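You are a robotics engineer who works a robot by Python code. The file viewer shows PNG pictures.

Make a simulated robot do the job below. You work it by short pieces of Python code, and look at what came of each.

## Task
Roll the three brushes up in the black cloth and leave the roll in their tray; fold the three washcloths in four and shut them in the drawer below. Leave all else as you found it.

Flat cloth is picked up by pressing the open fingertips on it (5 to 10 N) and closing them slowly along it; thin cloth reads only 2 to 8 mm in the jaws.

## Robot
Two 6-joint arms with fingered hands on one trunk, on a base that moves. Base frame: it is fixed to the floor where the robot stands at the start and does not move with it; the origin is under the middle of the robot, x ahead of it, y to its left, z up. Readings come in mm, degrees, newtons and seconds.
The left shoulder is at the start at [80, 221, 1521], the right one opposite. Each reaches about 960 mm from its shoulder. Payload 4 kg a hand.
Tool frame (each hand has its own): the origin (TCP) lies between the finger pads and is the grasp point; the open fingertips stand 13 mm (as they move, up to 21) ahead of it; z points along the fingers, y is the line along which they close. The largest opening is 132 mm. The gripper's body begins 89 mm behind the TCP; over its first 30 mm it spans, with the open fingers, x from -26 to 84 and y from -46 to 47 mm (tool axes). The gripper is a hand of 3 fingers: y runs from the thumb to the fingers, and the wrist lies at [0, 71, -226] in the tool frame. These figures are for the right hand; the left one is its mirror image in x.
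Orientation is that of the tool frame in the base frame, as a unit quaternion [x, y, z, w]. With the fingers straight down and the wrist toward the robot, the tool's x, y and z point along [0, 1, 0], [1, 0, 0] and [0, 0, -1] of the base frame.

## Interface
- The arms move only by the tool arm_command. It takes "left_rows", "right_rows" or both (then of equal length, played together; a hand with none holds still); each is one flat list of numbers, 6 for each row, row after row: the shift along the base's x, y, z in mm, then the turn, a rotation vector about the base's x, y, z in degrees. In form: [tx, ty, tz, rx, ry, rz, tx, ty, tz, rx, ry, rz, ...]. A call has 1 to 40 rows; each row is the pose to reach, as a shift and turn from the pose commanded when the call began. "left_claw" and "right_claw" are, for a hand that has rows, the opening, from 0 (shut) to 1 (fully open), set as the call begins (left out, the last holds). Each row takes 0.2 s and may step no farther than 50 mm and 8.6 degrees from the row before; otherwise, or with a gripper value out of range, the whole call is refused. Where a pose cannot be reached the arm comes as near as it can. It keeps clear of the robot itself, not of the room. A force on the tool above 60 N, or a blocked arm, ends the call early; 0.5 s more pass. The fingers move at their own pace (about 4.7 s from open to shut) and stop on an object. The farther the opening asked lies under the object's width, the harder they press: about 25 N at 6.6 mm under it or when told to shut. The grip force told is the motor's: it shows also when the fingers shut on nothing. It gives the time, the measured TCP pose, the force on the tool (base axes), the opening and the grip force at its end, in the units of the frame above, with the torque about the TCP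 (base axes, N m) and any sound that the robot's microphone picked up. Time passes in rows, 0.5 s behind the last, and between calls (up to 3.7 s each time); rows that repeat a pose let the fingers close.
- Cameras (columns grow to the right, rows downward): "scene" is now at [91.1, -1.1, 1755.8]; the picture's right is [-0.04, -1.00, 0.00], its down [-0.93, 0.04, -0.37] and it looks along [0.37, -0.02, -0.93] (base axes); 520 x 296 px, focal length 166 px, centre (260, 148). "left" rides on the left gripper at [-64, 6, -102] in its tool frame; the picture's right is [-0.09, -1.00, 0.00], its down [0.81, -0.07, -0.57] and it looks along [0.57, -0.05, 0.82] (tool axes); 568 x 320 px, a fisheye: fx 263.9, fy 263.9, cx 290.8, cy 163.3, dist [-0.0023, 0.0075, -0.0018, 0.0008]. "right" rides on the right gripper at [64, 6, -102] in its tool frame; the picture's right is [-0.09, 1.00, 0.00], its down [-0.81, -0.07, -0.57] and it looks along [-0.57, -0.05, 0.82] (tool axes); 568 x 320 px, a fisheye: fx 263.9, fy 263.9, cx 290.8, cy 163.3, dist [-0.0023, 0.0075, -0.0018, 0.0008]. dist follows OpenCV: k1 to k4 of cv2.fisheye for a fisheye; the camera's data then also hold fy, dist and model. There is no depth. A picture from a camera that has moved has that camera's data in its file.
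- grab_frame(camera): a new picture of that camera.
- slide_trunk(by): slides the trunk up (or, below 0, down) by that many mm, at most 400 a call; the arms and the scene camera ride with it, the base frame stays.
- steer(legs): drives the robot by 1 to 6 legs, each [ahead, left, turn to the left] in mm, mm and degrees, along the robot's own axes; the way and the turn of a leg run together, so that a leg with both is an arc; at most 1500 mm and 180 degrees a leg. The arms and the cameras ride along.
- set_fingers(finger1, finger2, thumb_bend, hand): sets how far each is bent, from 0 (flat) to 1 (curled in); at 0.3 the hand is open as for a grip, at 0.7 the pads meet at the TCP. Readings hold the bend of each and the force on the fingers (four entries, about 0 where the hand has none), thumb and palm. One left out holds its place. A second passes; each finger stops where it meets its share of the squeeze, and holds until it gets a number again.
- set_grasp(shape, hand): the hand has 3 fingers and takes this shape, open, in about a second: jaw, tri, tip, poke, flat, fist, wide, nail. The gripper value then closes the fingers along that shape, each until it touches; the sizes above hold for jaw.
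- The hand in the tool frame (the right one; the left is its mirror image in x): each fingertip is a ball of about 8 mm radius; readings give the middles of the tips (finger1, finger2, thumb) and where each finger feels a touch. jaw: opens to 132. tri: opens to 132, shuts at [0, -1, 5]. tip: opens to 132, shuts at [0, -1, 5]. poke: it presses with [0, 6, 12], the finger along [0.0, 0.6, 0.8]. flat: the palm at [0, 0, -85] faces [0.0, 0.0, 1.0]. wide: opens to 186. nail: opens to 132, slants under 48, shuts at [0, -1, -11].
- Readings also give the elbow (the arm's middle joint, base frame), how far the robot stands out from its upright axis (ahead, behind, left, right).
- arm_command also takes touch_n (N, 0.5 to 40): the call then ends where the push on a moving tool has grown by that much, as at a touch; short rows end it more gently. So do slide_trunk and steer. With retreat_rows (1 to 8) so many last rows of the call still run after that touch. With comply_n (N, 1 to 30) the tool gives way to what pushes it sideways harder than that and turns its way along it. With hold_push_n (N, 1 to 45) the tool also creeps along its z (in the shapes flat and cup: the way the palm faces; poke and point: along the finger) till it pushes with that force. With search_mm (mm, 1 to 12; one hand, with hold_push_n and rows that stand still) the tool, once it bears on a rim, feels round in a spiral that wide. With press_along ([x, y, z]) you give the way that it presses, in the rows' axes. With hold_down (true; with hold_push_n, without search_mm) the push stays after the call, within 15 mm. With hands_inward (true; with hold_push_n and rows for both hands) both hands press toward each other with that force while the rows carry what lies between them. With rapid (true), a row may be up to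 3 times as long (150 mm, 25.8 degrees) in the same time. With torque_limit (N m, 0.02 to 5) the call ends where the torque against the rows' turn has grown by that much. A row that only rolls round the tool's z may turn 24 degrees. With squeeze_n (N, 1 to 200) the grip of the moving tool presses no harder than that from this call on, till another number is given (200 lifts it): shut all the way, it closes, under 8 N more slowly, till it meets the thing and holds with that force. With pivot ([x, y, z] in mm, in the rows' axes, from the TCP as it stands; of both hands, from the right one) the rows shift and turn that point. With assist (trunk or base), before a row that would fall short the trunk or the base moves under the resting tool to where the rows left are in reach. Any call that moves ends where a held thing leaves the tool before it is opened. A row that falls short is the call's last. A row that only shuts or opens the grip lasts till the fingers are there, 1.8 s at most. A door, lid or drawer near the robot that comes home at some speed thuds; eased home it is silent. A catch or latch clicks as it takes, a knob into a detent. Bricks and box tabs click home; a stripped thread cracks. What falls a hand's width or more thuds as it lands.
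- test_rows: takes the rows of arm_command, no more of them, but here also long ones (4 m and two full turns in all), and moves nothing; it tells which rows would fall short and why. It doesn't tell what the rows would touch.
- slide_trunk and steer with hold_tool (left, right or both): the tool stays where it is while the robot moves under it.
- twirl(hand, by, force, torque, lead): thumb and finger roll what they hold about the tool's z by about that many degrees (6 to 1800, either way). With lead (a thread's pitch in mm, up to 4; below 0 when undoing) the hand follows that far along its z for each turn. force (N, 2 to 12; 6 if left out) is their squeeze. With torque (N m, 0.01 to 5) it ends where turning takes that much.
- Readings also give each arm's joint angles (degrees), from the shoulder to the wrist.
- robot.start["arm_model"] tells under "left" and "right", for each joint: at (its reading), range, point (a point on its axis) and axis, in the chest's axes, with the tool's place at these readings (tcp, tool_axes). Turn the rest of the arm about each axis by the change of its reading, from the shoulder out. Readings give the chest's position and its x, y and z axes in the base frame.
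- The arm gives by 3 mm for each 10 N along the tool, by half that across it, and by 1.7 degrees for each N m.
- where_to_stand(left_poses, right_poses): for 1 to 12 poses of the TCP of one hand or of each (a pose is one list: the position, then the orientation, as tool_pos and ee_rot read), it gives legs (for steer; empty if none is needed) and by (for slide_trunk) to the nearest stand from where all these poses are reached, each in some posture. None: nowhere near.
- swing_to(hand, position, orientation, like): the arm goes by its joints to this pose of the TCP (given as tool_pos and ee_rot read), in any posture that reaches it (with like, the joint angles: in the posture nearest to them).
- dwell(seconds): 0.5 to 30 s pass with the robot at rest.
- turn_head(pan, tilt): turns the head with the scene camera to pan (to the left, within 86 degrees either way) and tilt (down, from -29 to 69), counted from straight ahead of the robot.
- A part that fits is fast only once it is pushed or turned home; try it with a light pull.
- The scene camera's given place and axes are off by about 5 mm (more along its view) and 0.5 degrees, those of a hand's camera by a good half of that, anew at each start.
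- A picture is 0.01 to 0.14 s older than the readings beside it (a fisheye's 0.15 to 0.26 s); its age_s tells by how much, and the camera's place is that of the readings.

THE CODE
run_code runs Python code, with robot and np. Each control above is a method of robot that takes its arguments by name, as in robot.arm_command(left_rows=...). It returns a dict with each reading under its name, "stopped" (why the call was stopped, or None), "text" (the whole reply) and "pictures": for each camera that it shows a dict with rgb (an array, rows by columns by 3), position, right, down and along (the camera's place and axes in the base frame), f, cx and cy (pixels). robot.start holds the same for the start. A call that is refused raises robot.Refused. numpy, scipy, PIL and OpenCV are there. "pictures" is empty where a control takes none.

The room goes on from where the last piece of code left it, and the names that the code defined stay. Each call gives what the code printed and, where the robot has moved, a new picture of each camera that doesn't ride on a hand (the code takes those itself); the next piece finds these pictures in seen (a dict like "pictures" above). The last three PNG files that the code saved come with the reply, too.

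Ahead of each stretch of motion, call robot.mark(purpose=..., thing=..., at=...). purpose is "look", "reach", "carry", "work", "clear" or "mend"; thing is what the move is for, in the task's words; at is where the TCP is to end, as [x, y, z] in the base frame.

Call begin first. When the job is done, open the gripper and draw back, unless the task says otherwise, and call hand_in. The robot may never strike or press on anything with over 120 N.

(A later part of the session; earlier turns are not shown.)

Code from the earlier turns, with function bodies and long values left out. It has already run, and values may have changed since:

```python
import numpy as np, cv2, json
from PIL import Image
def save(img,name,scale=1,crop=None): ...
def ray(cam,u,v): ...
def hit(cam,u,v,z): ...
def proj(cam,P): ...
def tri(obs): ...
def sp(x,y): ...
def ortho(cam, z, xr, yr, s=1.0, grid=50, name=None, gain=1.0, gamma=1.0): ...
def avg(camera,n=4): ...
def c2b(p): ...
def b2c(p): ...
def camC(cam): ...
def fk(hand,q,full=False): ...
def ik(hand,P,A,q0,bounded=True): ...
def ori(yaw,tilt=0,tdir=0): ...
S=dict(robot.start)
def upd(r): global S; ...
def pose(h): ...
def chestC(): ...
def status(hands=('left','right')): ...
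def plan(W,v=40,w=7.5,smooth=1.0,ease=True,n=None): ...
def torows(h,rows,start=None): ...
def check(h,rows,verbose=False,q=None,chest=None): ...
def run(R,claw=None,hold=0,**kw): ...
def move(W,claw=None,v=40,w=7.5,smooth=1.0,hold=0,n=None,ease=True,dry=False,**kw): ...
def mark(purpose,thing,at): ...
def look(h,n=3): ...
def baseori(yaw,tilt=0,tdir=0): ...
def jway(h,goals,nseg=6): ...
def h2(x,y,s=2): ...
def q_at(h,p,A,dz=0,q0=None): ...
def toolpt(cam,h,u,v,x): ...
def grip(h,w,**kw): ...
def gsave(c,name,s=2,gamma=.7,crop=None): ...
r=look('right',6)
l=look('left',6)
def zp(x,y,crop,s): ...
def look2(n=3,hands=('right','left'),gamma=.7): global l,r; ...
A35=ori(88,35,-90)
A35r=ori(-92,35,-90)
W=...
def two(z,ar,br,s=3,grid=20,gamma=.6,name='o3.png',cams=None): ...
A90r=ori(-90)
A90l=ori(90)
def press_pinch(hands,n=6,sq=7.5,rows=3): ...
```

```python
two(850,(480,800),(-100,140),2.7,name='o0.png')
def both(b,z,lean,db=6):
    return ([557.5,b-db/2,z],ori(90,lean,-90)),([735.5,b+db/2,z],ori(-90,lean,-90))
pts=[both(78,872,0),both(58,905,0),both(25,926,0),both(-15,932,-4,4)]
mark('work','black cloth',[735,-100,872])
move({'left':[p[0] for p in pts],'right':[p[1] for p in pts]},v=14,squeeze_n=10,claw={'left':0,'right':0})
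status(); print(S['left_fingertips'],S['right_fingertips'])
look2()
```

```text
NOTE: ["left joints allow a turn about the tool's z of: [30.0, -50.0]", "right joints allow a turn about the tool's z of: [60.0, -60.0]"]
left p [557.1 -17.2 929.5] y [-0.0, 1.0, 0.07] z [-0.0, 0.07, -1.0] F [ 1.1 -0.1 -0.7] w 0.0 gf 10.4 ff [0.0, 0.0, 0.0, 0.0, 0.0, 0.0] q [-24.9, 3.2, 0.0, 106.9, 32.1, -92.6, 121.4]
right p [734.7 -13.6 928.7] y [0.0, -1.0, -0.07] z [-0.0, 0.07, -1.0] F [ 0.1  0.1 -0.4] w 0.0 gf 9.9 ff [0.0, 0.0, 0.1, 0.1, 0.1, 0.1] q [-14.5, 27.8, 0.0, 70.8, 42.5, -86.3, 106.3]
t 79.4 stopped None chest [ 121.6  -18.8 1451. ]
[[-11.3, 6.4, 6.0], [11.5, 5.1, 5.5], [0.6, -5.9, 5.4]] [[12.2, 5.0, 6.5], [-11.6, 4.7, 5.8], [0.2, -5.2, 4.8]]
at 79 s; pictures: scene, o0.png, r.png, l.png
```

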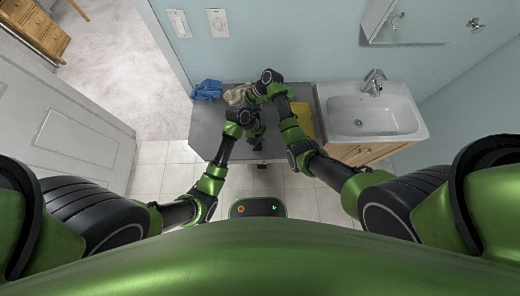

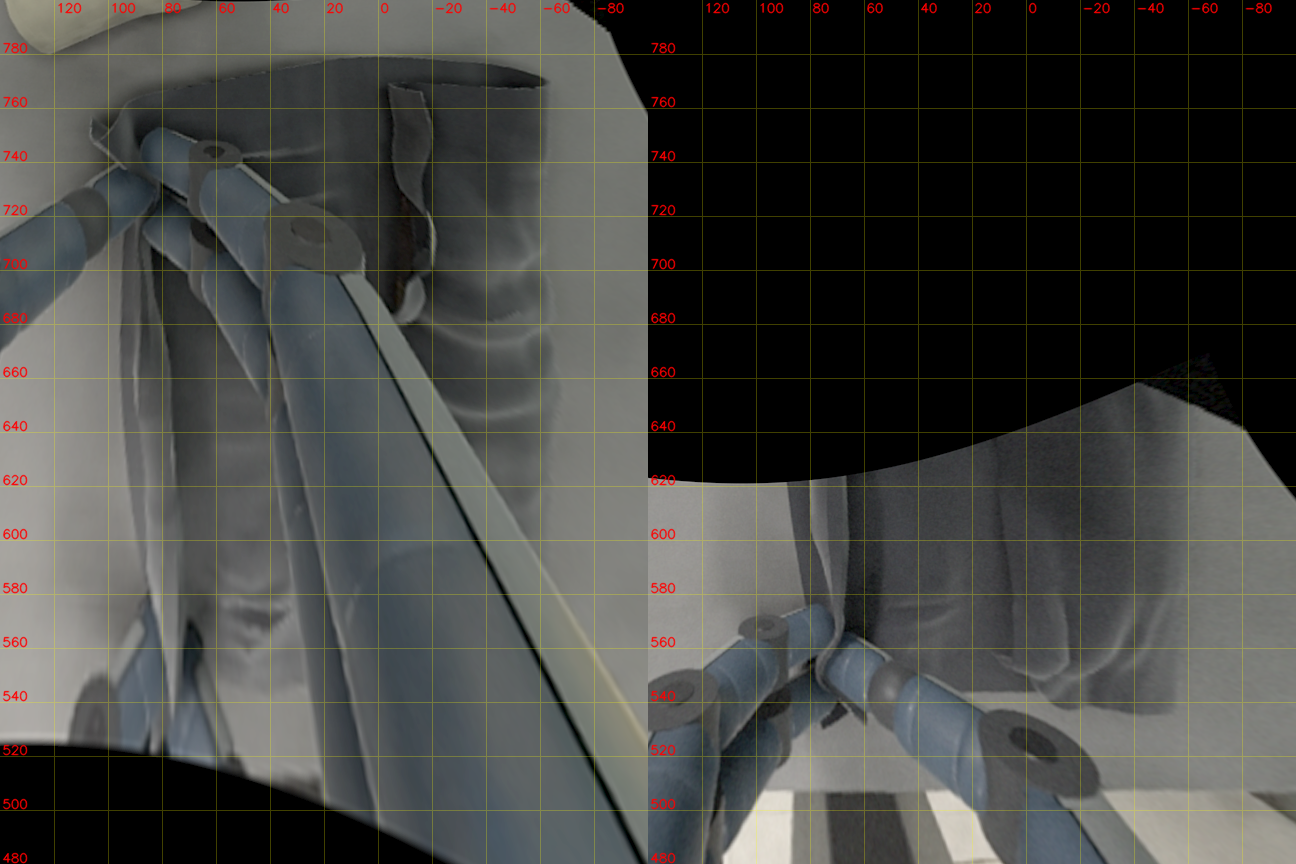

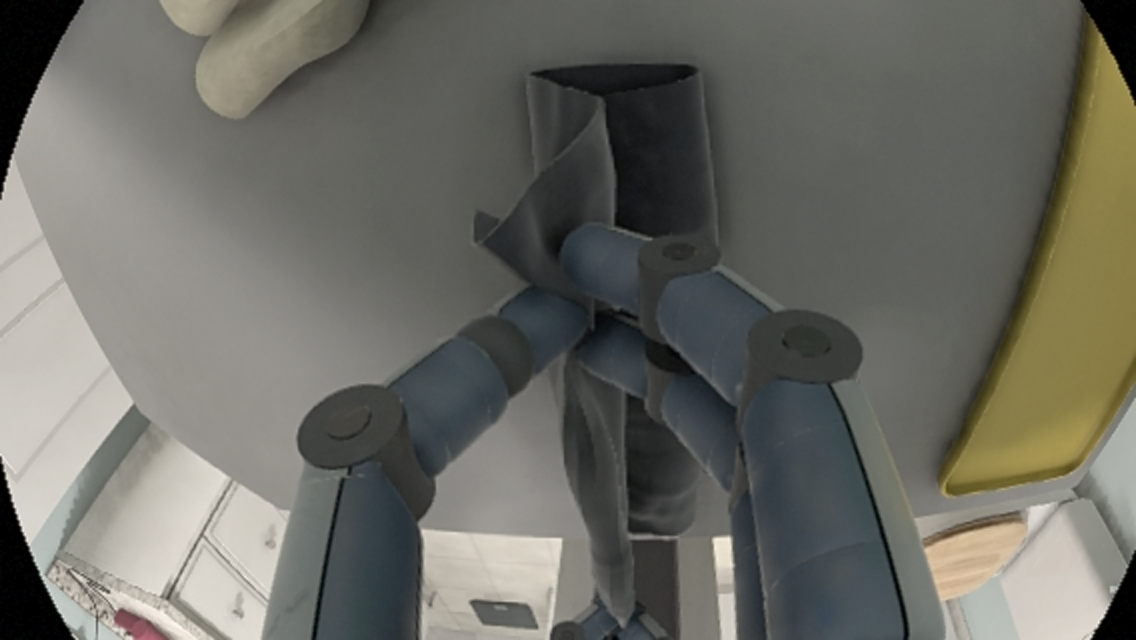

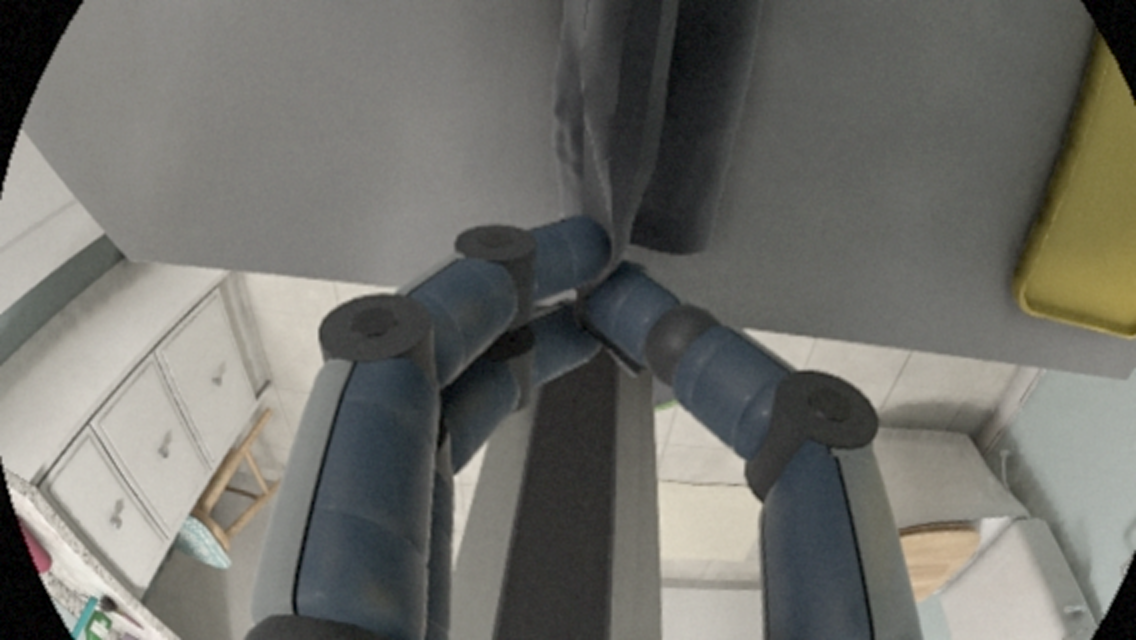

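```python
pts=[both(-50,917,-10,2),both(-78,890,-17,2),both(-92,870,-20,2)]
move({'left':[p[0] for p in pts],'right':[p[1] for p in pts]},v=12)
status(); print(S['left_fingertips'],S['right_fingertips'])
look2()
two(850,(480,800),(-160,80),2.7)
```

```text
NOTE: ["left joints allow a turn about the tool's z of: [60.0, -40.0]", "right joints allow a turn about the tool's z of: [70.0, -110.0]"]
left p [557.2 -93.1 869.7] y [-0.0, 0.94, 0.35] z [0.0, 0.35, -0.94] F [ 1.3 -0.5 -0.1] w 0.0 gf 9.5 ff [0.1, 0.1, 0.1, 0.1, 0.1, 0.0] q [-40.7, 13.8, 0.0, 84.4, 14.8, -85.1, 131.2]
right p [735.6 -91.8 870.2] y [0.01, -0.94, -0.34] z [-0.0, 0.34, -0.94] F [-0.9 -0.7  1. ] w 0.0 gf 10.1 ff [0.1, 0.0, 0.0, 0.1, 0.0, 0.0] q [-0.5, 26.0, 0.0, 58.5, 60.0, -87.0, 85.2]
t 81.9 stopped None chest [ 121.8  -19.6 1451. ]
[[-11.3, 6.4, 6.0], [11.5, 5.1, 5.5], [0.6, -5.9, 5.4]] [[12.2, 5.0, 6.5], [-11.6, 4.7, 5.8], [0.2, -5.2, 4.8]]
at 82 s; pictures: scene, r.png, l.png, o3.png
```

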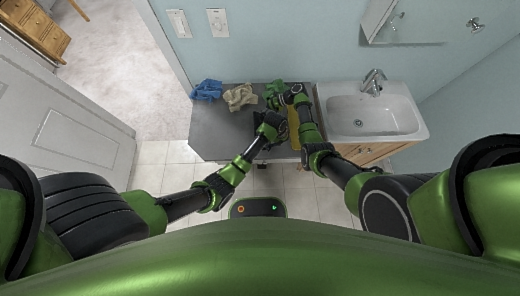

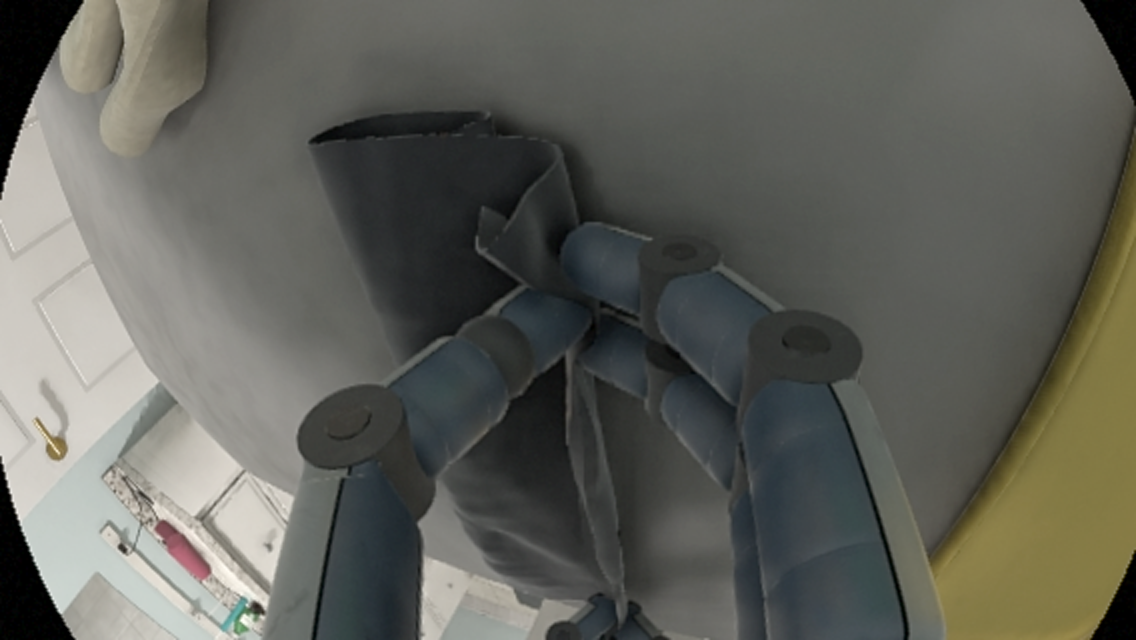

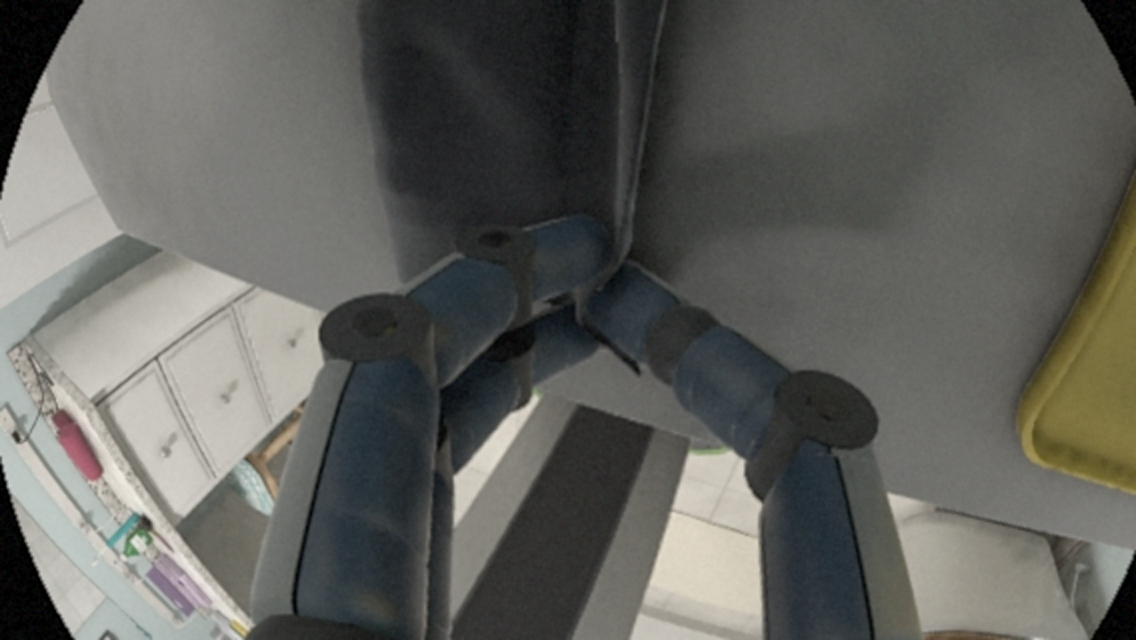

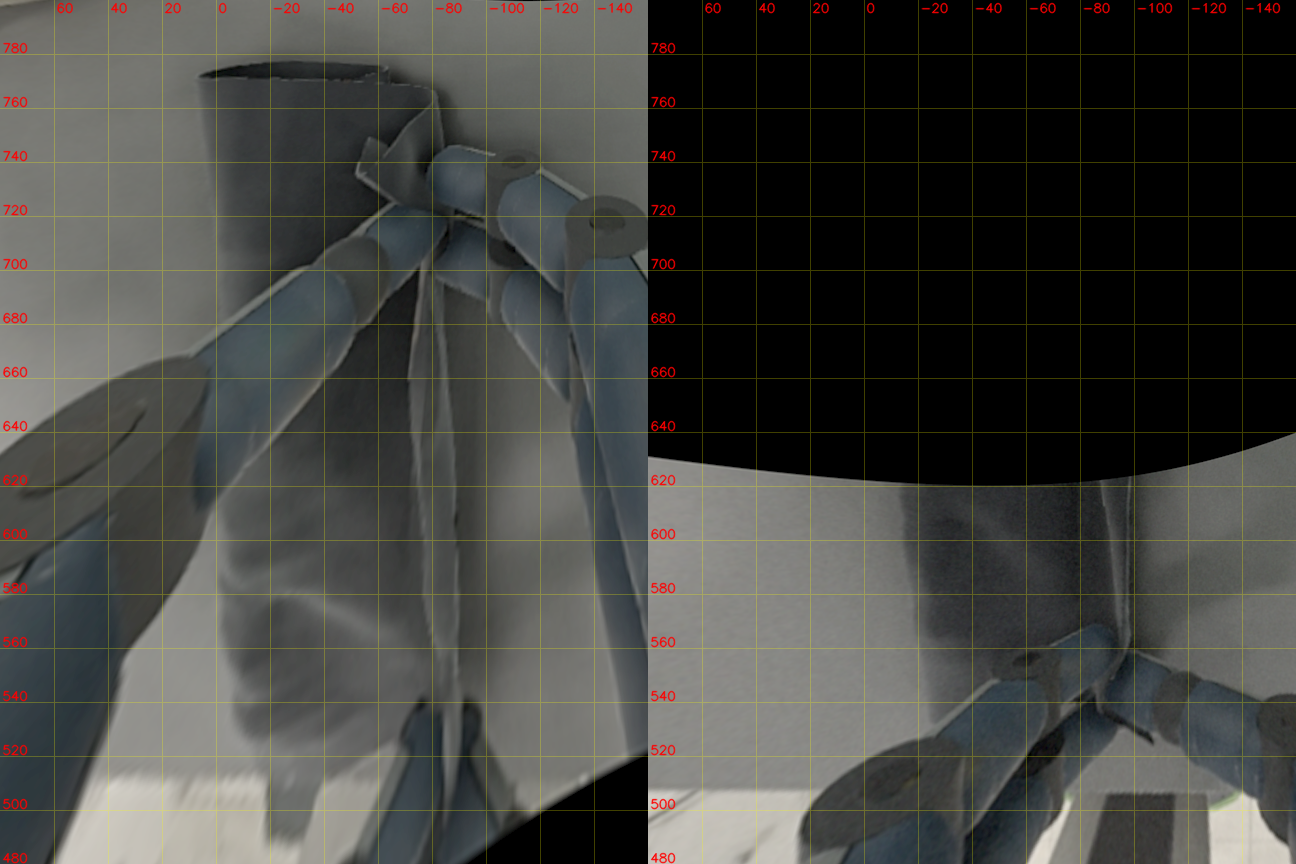

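```python
pts=[both(-94,870,-20,2),both(-108,866,-12,2),both(-132,860,-2,2),both(-162,860,0,2),both(-166,885,0,2)]
WL=[p[0] for p in pts]+[([565,-110,915],ori(90))]; WR=[p[1] for p in pts]+[([735,-110,915],ori(-90))]
mark('clear','black cloth',[735,-110,915])
move({'left':WL,'right':WR},claw={'left':24,'right':24},v=[1,8,10,12,16,25],w=5,smooth=.6,ease=False)
status()
look2()
two(850,(480,800),(-180,60),2.7)
```

```text
NOTE: ["left joints allow a turn about the tool's z of: [50.0, -40.0]", "right joints allow a turn about the tool's z of: [70.0, -40.0]"]
left p [ 565.1 -109.1  914.7] y [-0.0, 1.0, 0.0] z [-0.0, 0.0, -1.0] F [-0.1  0.  -0.4] w 23.5 gf 0.1 ff [0.0, 0.1, 0.0, 0.0, 0.0, 0.0] q [-33.5, 9.2, 0.0, 96.3, 32.7, -82.2, 125.7]
right p [ 735.4 -109.3  914.7] y [-0.0, -1.0, -0.0] z [-0.0, 0.0, -1.0] F [ 0.3  0.1 -0.5] w 25.2 gf 0.0 ff [0.0, 0.0, 0.0, 0.0, 0.0, 0.1] q [-6.3, 25.2, 0.0, 73.5, 39.7, -92.4, 100.5]
t 85.0 stopped None chest [ 121.6  -19.1 1451. ]
at 85 s; pictures: scene, r.png, l.png, o3.png
```

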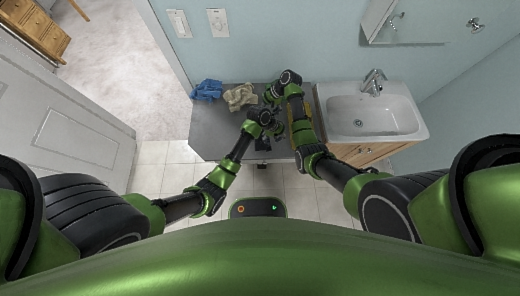

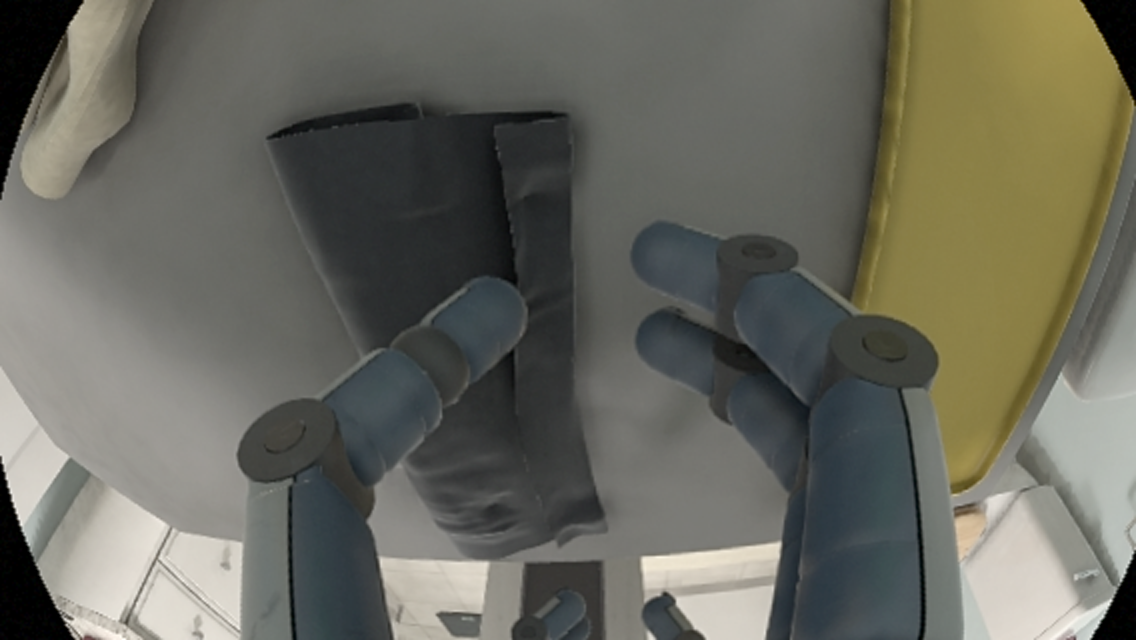

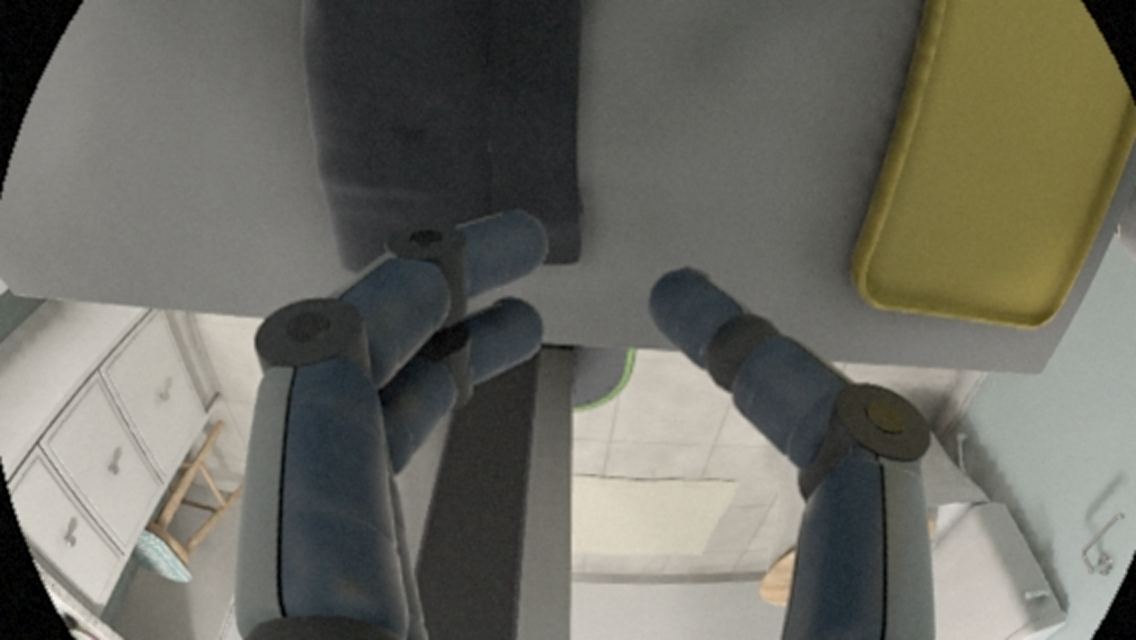

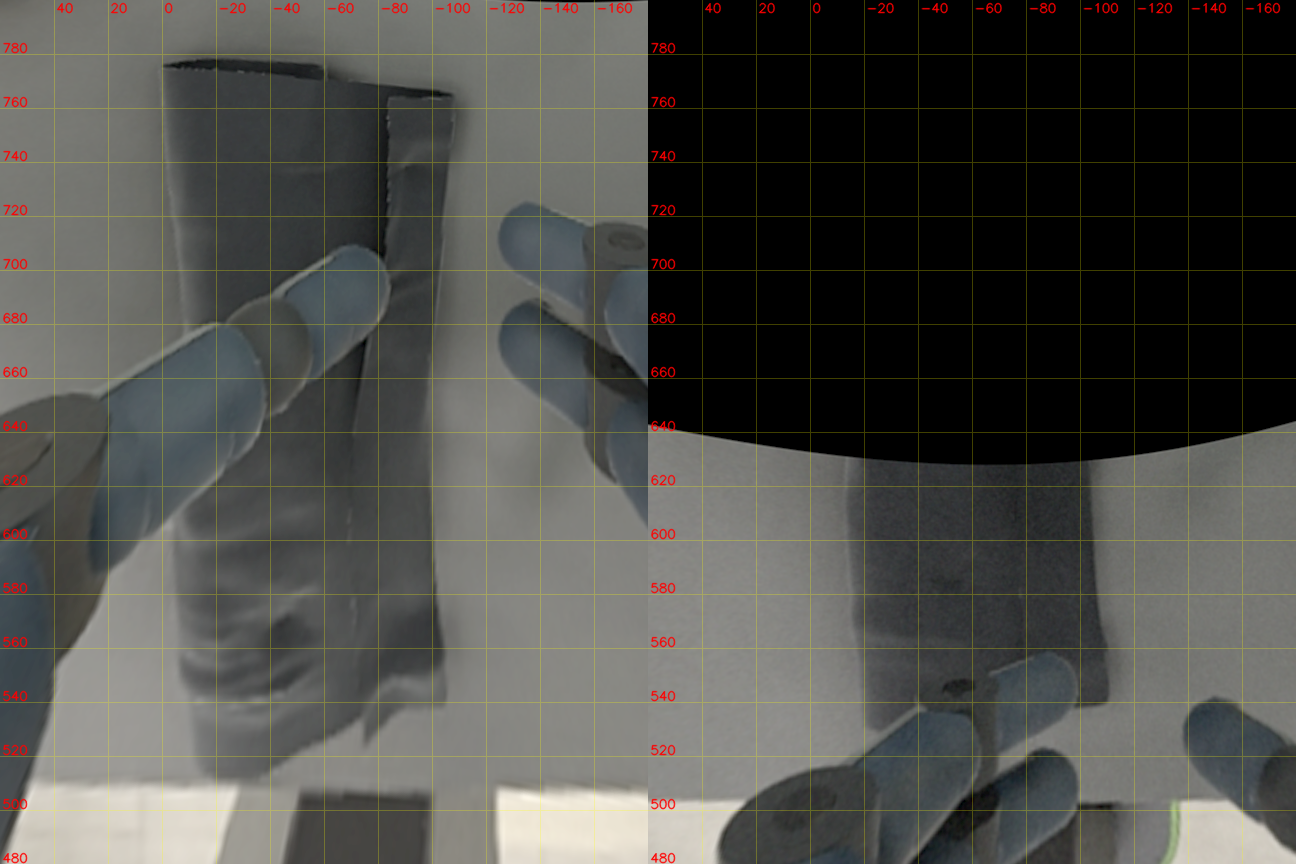

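```python
Al5=ori(90,6,-90);Ar5=ori(-90,6,-90)
mark('mend','black cloth',[715,-160,858])
move({'left':[([587,-103,885],Al5),([587,-102,862],Al5)],'right':[([716,-106,885],Ar5),([716,-105.5,862],Ar5)]},v=[20,12],smooth=.6)
run({h:[pose(h)]*5 for h in('left','right')},hold_push_n=3.5)
status()
R_={h:[(pose(h)[0]+[0,-5.5*(i+1),0],pose(h)[1]) for i in range(10)] for h in('left','right')}
run(R_,hold_push_n=3.5)
status()
look2()
two(846,(480,800),(-200,40),2.7)
```

```text
NOTE: ["left joints allow a turn about the tool's z of: [70.0, -40.0]", "right joints allow a turn about the tool's z of: [60.0, -70.0]"]
NOTE: ['left_mean force: [-0.16, 0.92, 0.26]', 'right_mean force: [-0.16, 0.07, 0.14]', "left joints allow a turn about the tool's z of: [80.0, -40.0]", "right joints allow a turn about the tool's z of: [60.0, -140.0]"]
left p [ 587.1 -102.8  856.9] y [0.0, 0.99, -0.11] z [0.0, -0.11, -0.99] F [0.  1.9 3.8] w 23.8 gf 0.0 ff [0.0, 0.0, 0.1, 0.1, 0.0, 0.0] q [-28.6, 9.0, 0.0, 85.3, 41.5, -72.8, 113.4]
right p [ 716.1 -105.9  856.6] y [-0.0, -0.99, 0.1] z [0.01, -0.1, -0.99] F [-0.1  0.4  3.6] w 25.5 gf 0.0 ff [0.0, 0.0, 0.0, 0.0, 0.0, 0.1] q [-9.5, 22.5, 0.0, 68.9, 33.6, -85.3, 98.5]
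t 87.7 stopped None chest [ 120.8  -18.8 1451.2]
NOTE: ["left joints allow a turn about the tool's z of: [80.0, -40.0]", "right joints allow a turn about the tool's z of: [70.0, -60.0]"]
left p [ 586.5 -158.1  857.2] y [0.0, 0.99, -0.11] z [-0.0, -0.11, -0.99] F [0.2 1.2 1.4] w 23.2 gf 0.1 ff [0.0, 0.0, 0.0, 0.0, 0.0, 0.0] q [-34.6, 13.7, 0.0, 79.3, 39.7, -68.2, 117.4]
right p [ 715.6 -161.9  856.4] y [-0.0, -0.99, 0.1] z [0.01, -0.1, -0.99] F [-0.2  0.1 -0.6] w 26.1 gf 0.1 ff [0.0, 0.0, 0.0, 0.1, 0.0, 0.1] q [-3.4, 21.2, 0.0, 70.9, 34.0, -89.3, 93.9]
t 90.2 stopped None chest [ 121.5  -19.6 1450.9]
at 90 s; pictures: scene, r.png, l.png, o3.png
```

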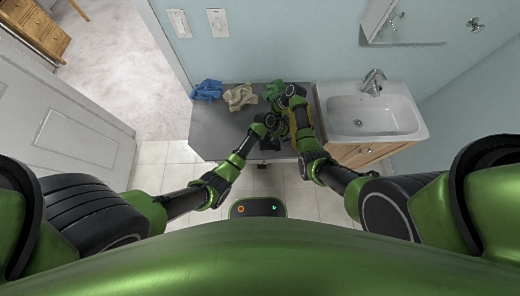

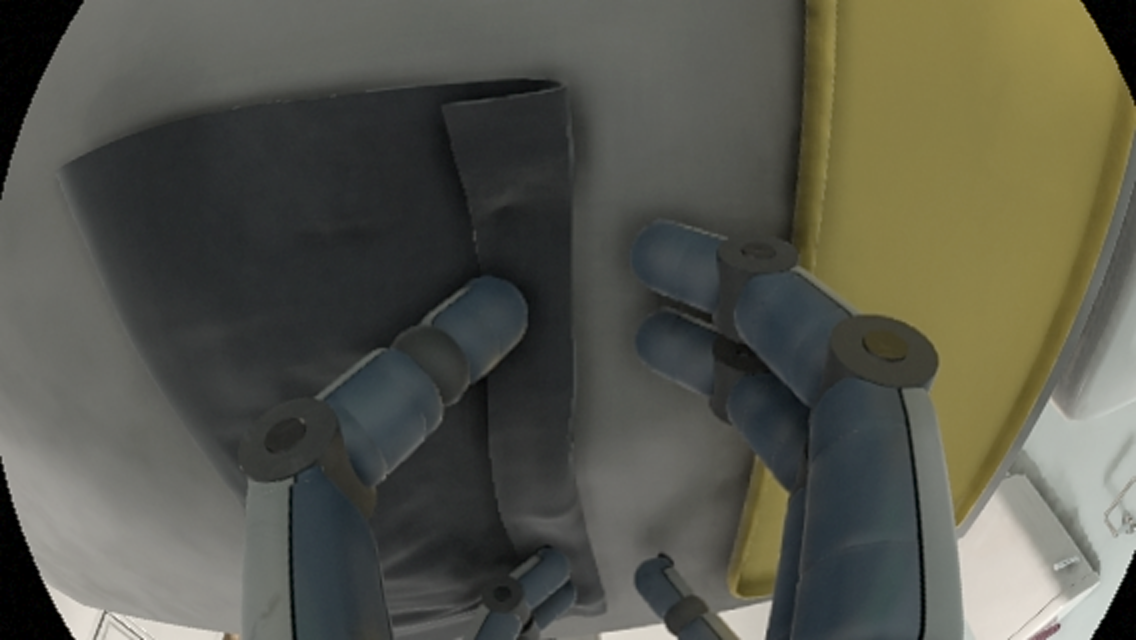

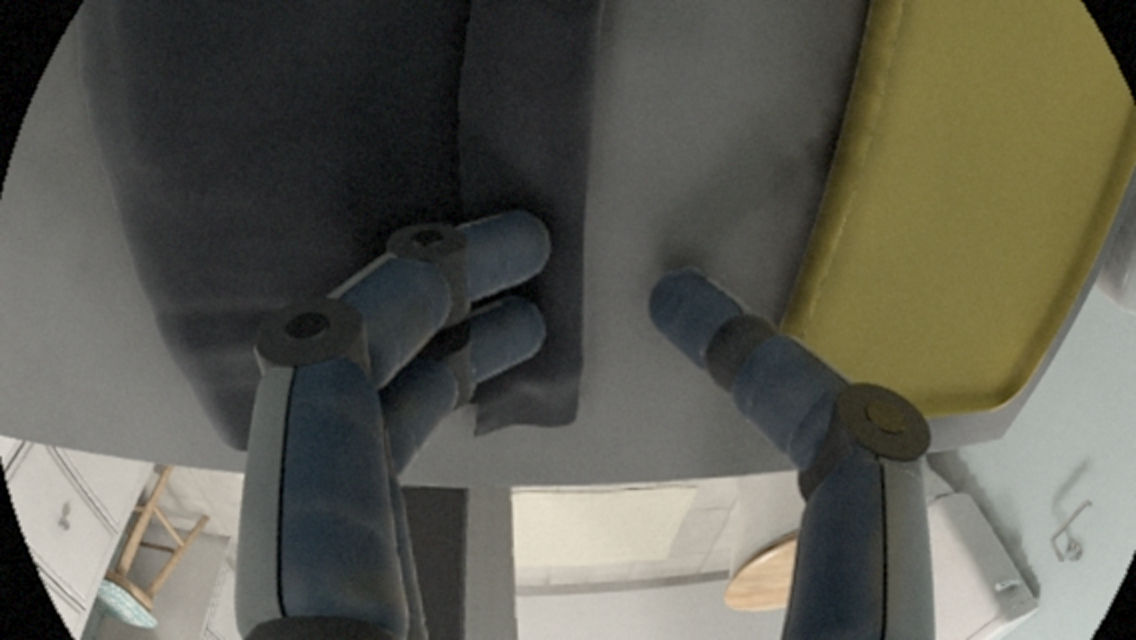

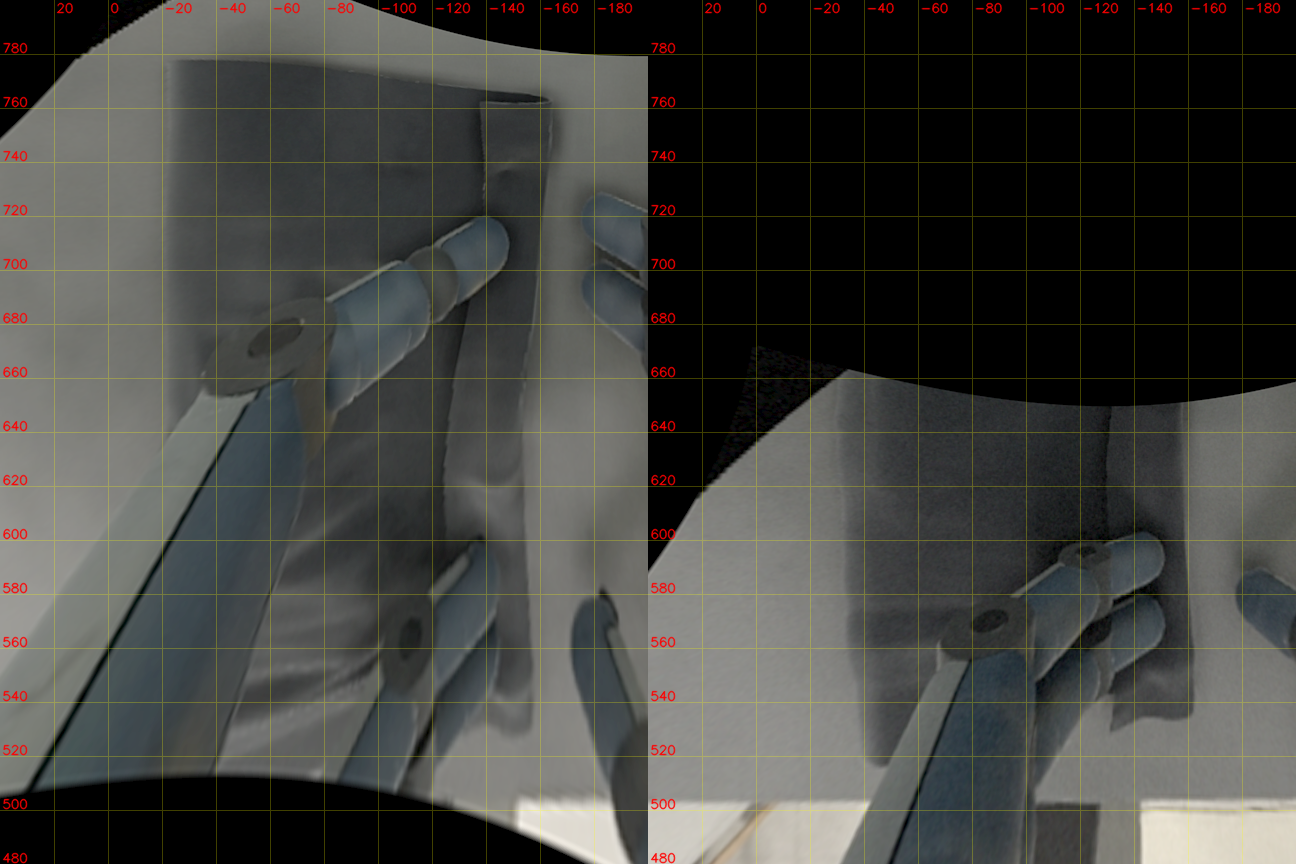

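```python
mark('mend','black cloth',[716,-156,855])
move({'left':[([587,-154,868],ori(90,4,-90)),([587,-125,869],A90l),([587,-122,858.5],A90l)],'right':[([716,-158,868],ori(-90,4,-90)),([716,-131,869],A90r),([716,-128,858.5],A90r)]},claw={'left':13,'right':13},v=[10,16,9],smooth=.5)
run({h:[pose(h)]*4 for h in('left','right')},hold_push_n=6)
status()
R_={h:[(pose(h)[0]+[0,-2.7*min(i+1,10),0],pose(h)[1]) for i in range(10)] for h in('left','right')}
run(R_,hold_push_n=6,claw={'left':68,'right':68})
status()
look2()
two(846,(480,800),(-220,20),2.7)
```

```text
NOTE: ["left joints allow a turn about the tool's z of: [80.0, -40.0]", "right joints allow a turn about the tool's z of: [70.0, -60.0]"]
NOTE: ['left_mean force: [-0.03, 0.86, 3.27]', 'right_mean force: [0.34, -0.37, 3.03]', "left joints allow a turn about the tool's z of: [80.0, -40.0]", "right joints allow a turn about the tool's z of: [70.0, -80.0]"]
left p [ 587.8 -122.5  854.7] y [0.0, 1.0, -0.0] z [0.0, -0.0, -1.0] F [-0.2  1.   8. ] w 13.9 gf 0.1 ff [0.0, 0.0, 0.0, 0.0, 0.1, 0.1] q [-33.1, 12.6, 0.0, 81.5, 34.5, -72.6, 118.6]
right p [ 716.2 -127.7  854.3] y [0.0, -1.0, 0.01] z [-0.0, -0.01, -1.0] F [ 0.  -1.2  6.5] w 13.0 gf 0.0 ff [0.1, 0.0, 0.0, 0.0, 0.0, 0.1] q [-4.6, 22.2, 0.0, 67.8, 39.6, -87.2, 93.6]
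t 92.9 stopped None chest [ 119.7  -19.3 1451.2]
NOTE: ['right_touch: [[11.7, 47.3, 13.6], [-10.8, 45.4, 14.0], -]', "left joints allow a turn about the tool's z of: [80.0, -40.0]", "right joints allow a turn about the tool's z of: [70.0, -70.0]"]
left p [ 587.8 -148.4  854.1] y [0.0, 1.0, 0.01] z [0.0, 0.01, -1.0] F [0.3 2.5 7.5] w 69.0 gf 0.0 ff [0.0, 0.0, 0.0, 0.0, 0.0, 0.0] q [-36.0, 15.3, 0.0, 78.0, 33.1, -70.6, 120.9]
right p [ 717.3 -153.8  853.4] y [0.0, -1.0, 0.01] z [-0.0, -0.01, -1.0] F [-0.3  0.7  5.7] w 74.5 gf 0.0 ff [2.0, 2.1, 0.1, 0.0, 0.0, 0.1] q [-1.7, 22.1, 0.0, 68.0, 39.7, -89.0, 91.2]
t 95.5 stopped None chest [ 120.2  -18.8 1451. ]
at 96 s; pictures: scene, r.png, l.png, o3.png
```

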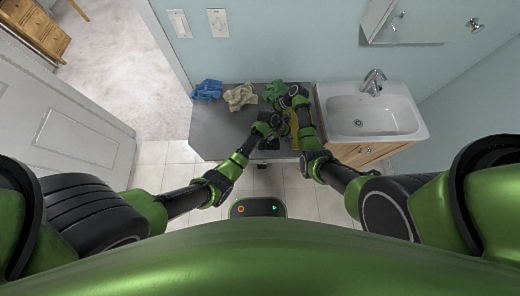

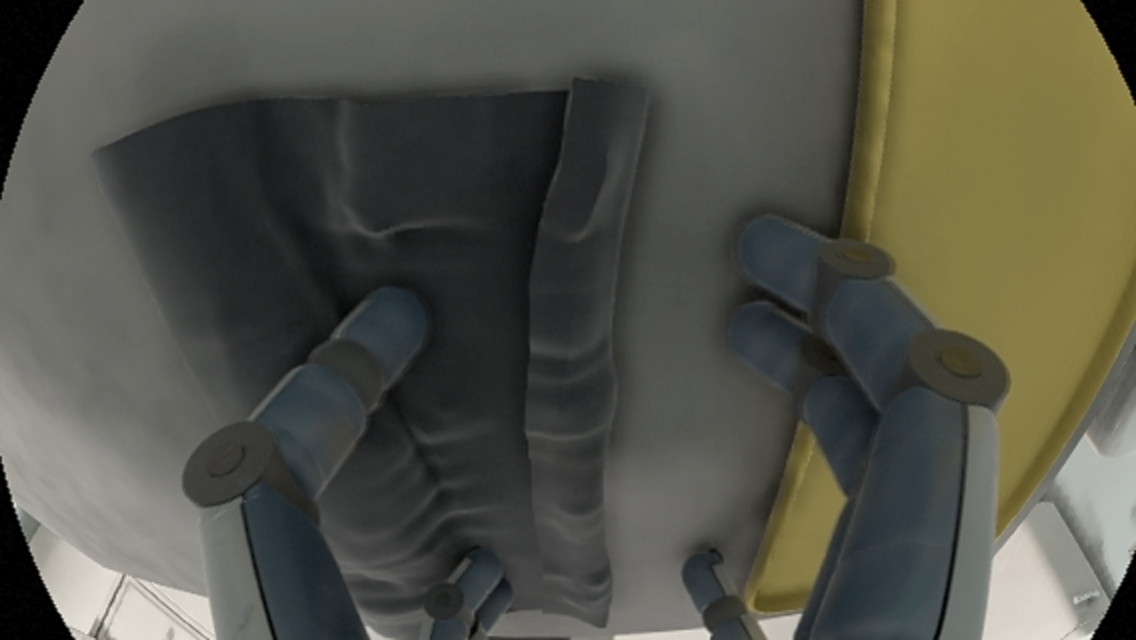

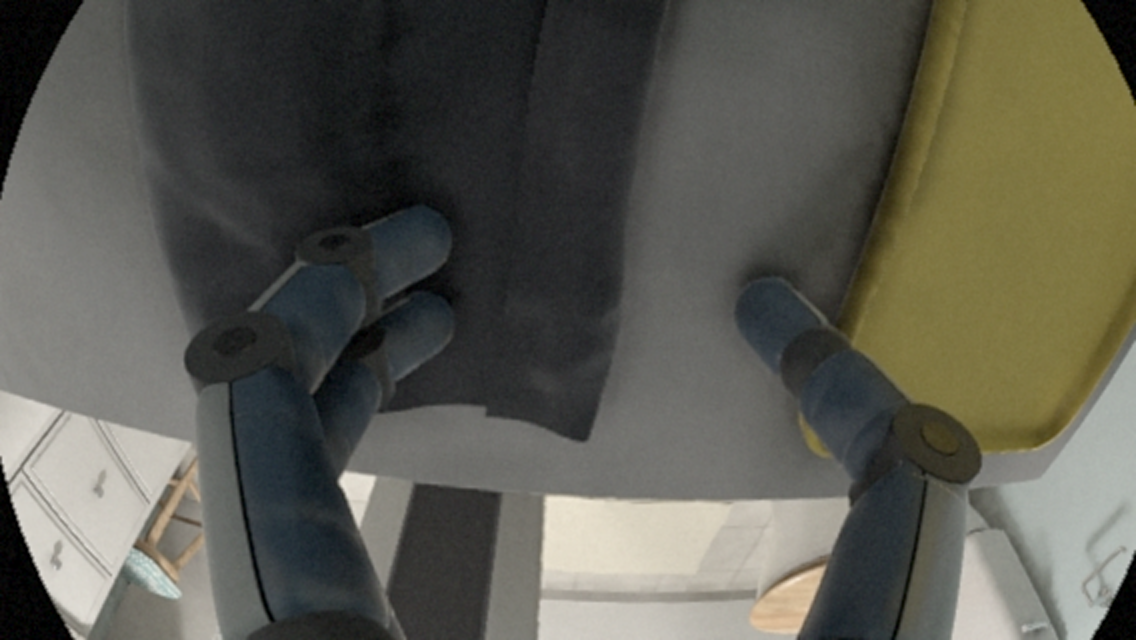

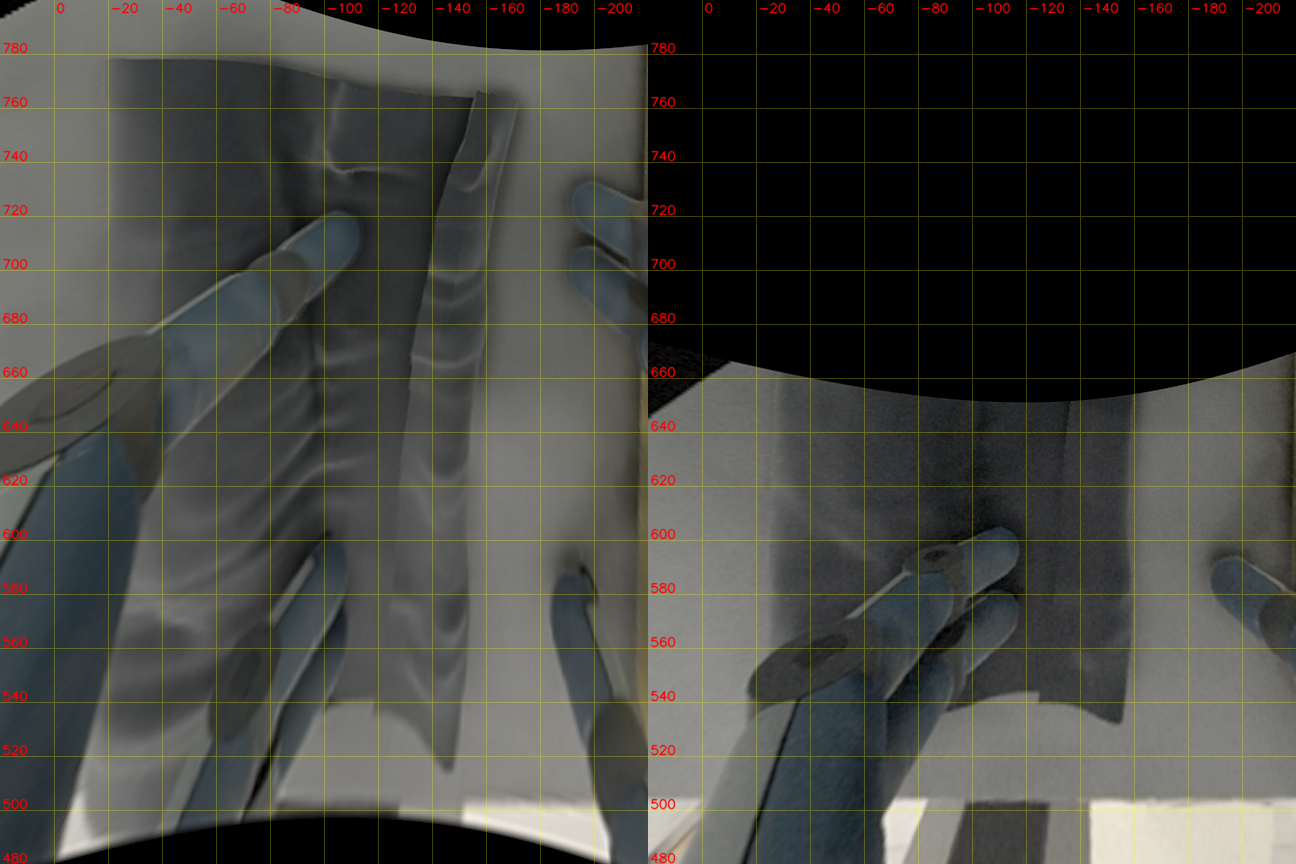

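```python
pr,Ar=pose('right');pl,Al=pose('left')
mark('reach','roll',[655,-61,890])
move({'left':[(pl+[0,0,45],A90l),([555,-30,935],ori(90,5)),([550,130,965],ori(92,15)),([550,160,975],ori(92,18))],
      'right':[(pr+[0,0,45],A90r),([712,-125,905],A90r),([668,-70,900],A90r),([655,-61,890],A90r)]},claw={'right':70,'left':50},v=[22,42,42,25],smooth=.7)
status()
look2()
two(853,(480,800),(-220,20),2.7)
```

```text
NOTE: ["left joints allow a turn about the tool's z of: [20.0, -70.0]", "right joints allow a turn about the tool's z of: [60.0, -40.0]"]
left p [549.4 159.4 972. ] y [-0.03, 1.0, -0.02] z [0.31, -0.01, -0.95] F [ 0.4 -0.3 -0.8] w 49.9 gf 0.1 ff [0.0, 0.0, 0.0, 0.0, 0.0, 0.0] q [6.0, -13.0, 0.0, 127.7, 42.7, -97.5, 91.7]
right p [654.  -61.5 887.7] y [0.0, -1.0, -0.0] z [-0.0, 0.0, -1.0] F [-0.2  0.1 -0.5] w 68.7 gf 0.1 ff [0.0, 0.1, 0.0, 0.0, 0.0, 0.0] q [-13.1, 13.4, 0.0, 86.1, 39.0, -89.1, 106.1]
t 98.8 stopped None chest [ 120.5  -18.5 1451. ]
at 99 s; pictures: scene, r.png, l.png, o3.png
```

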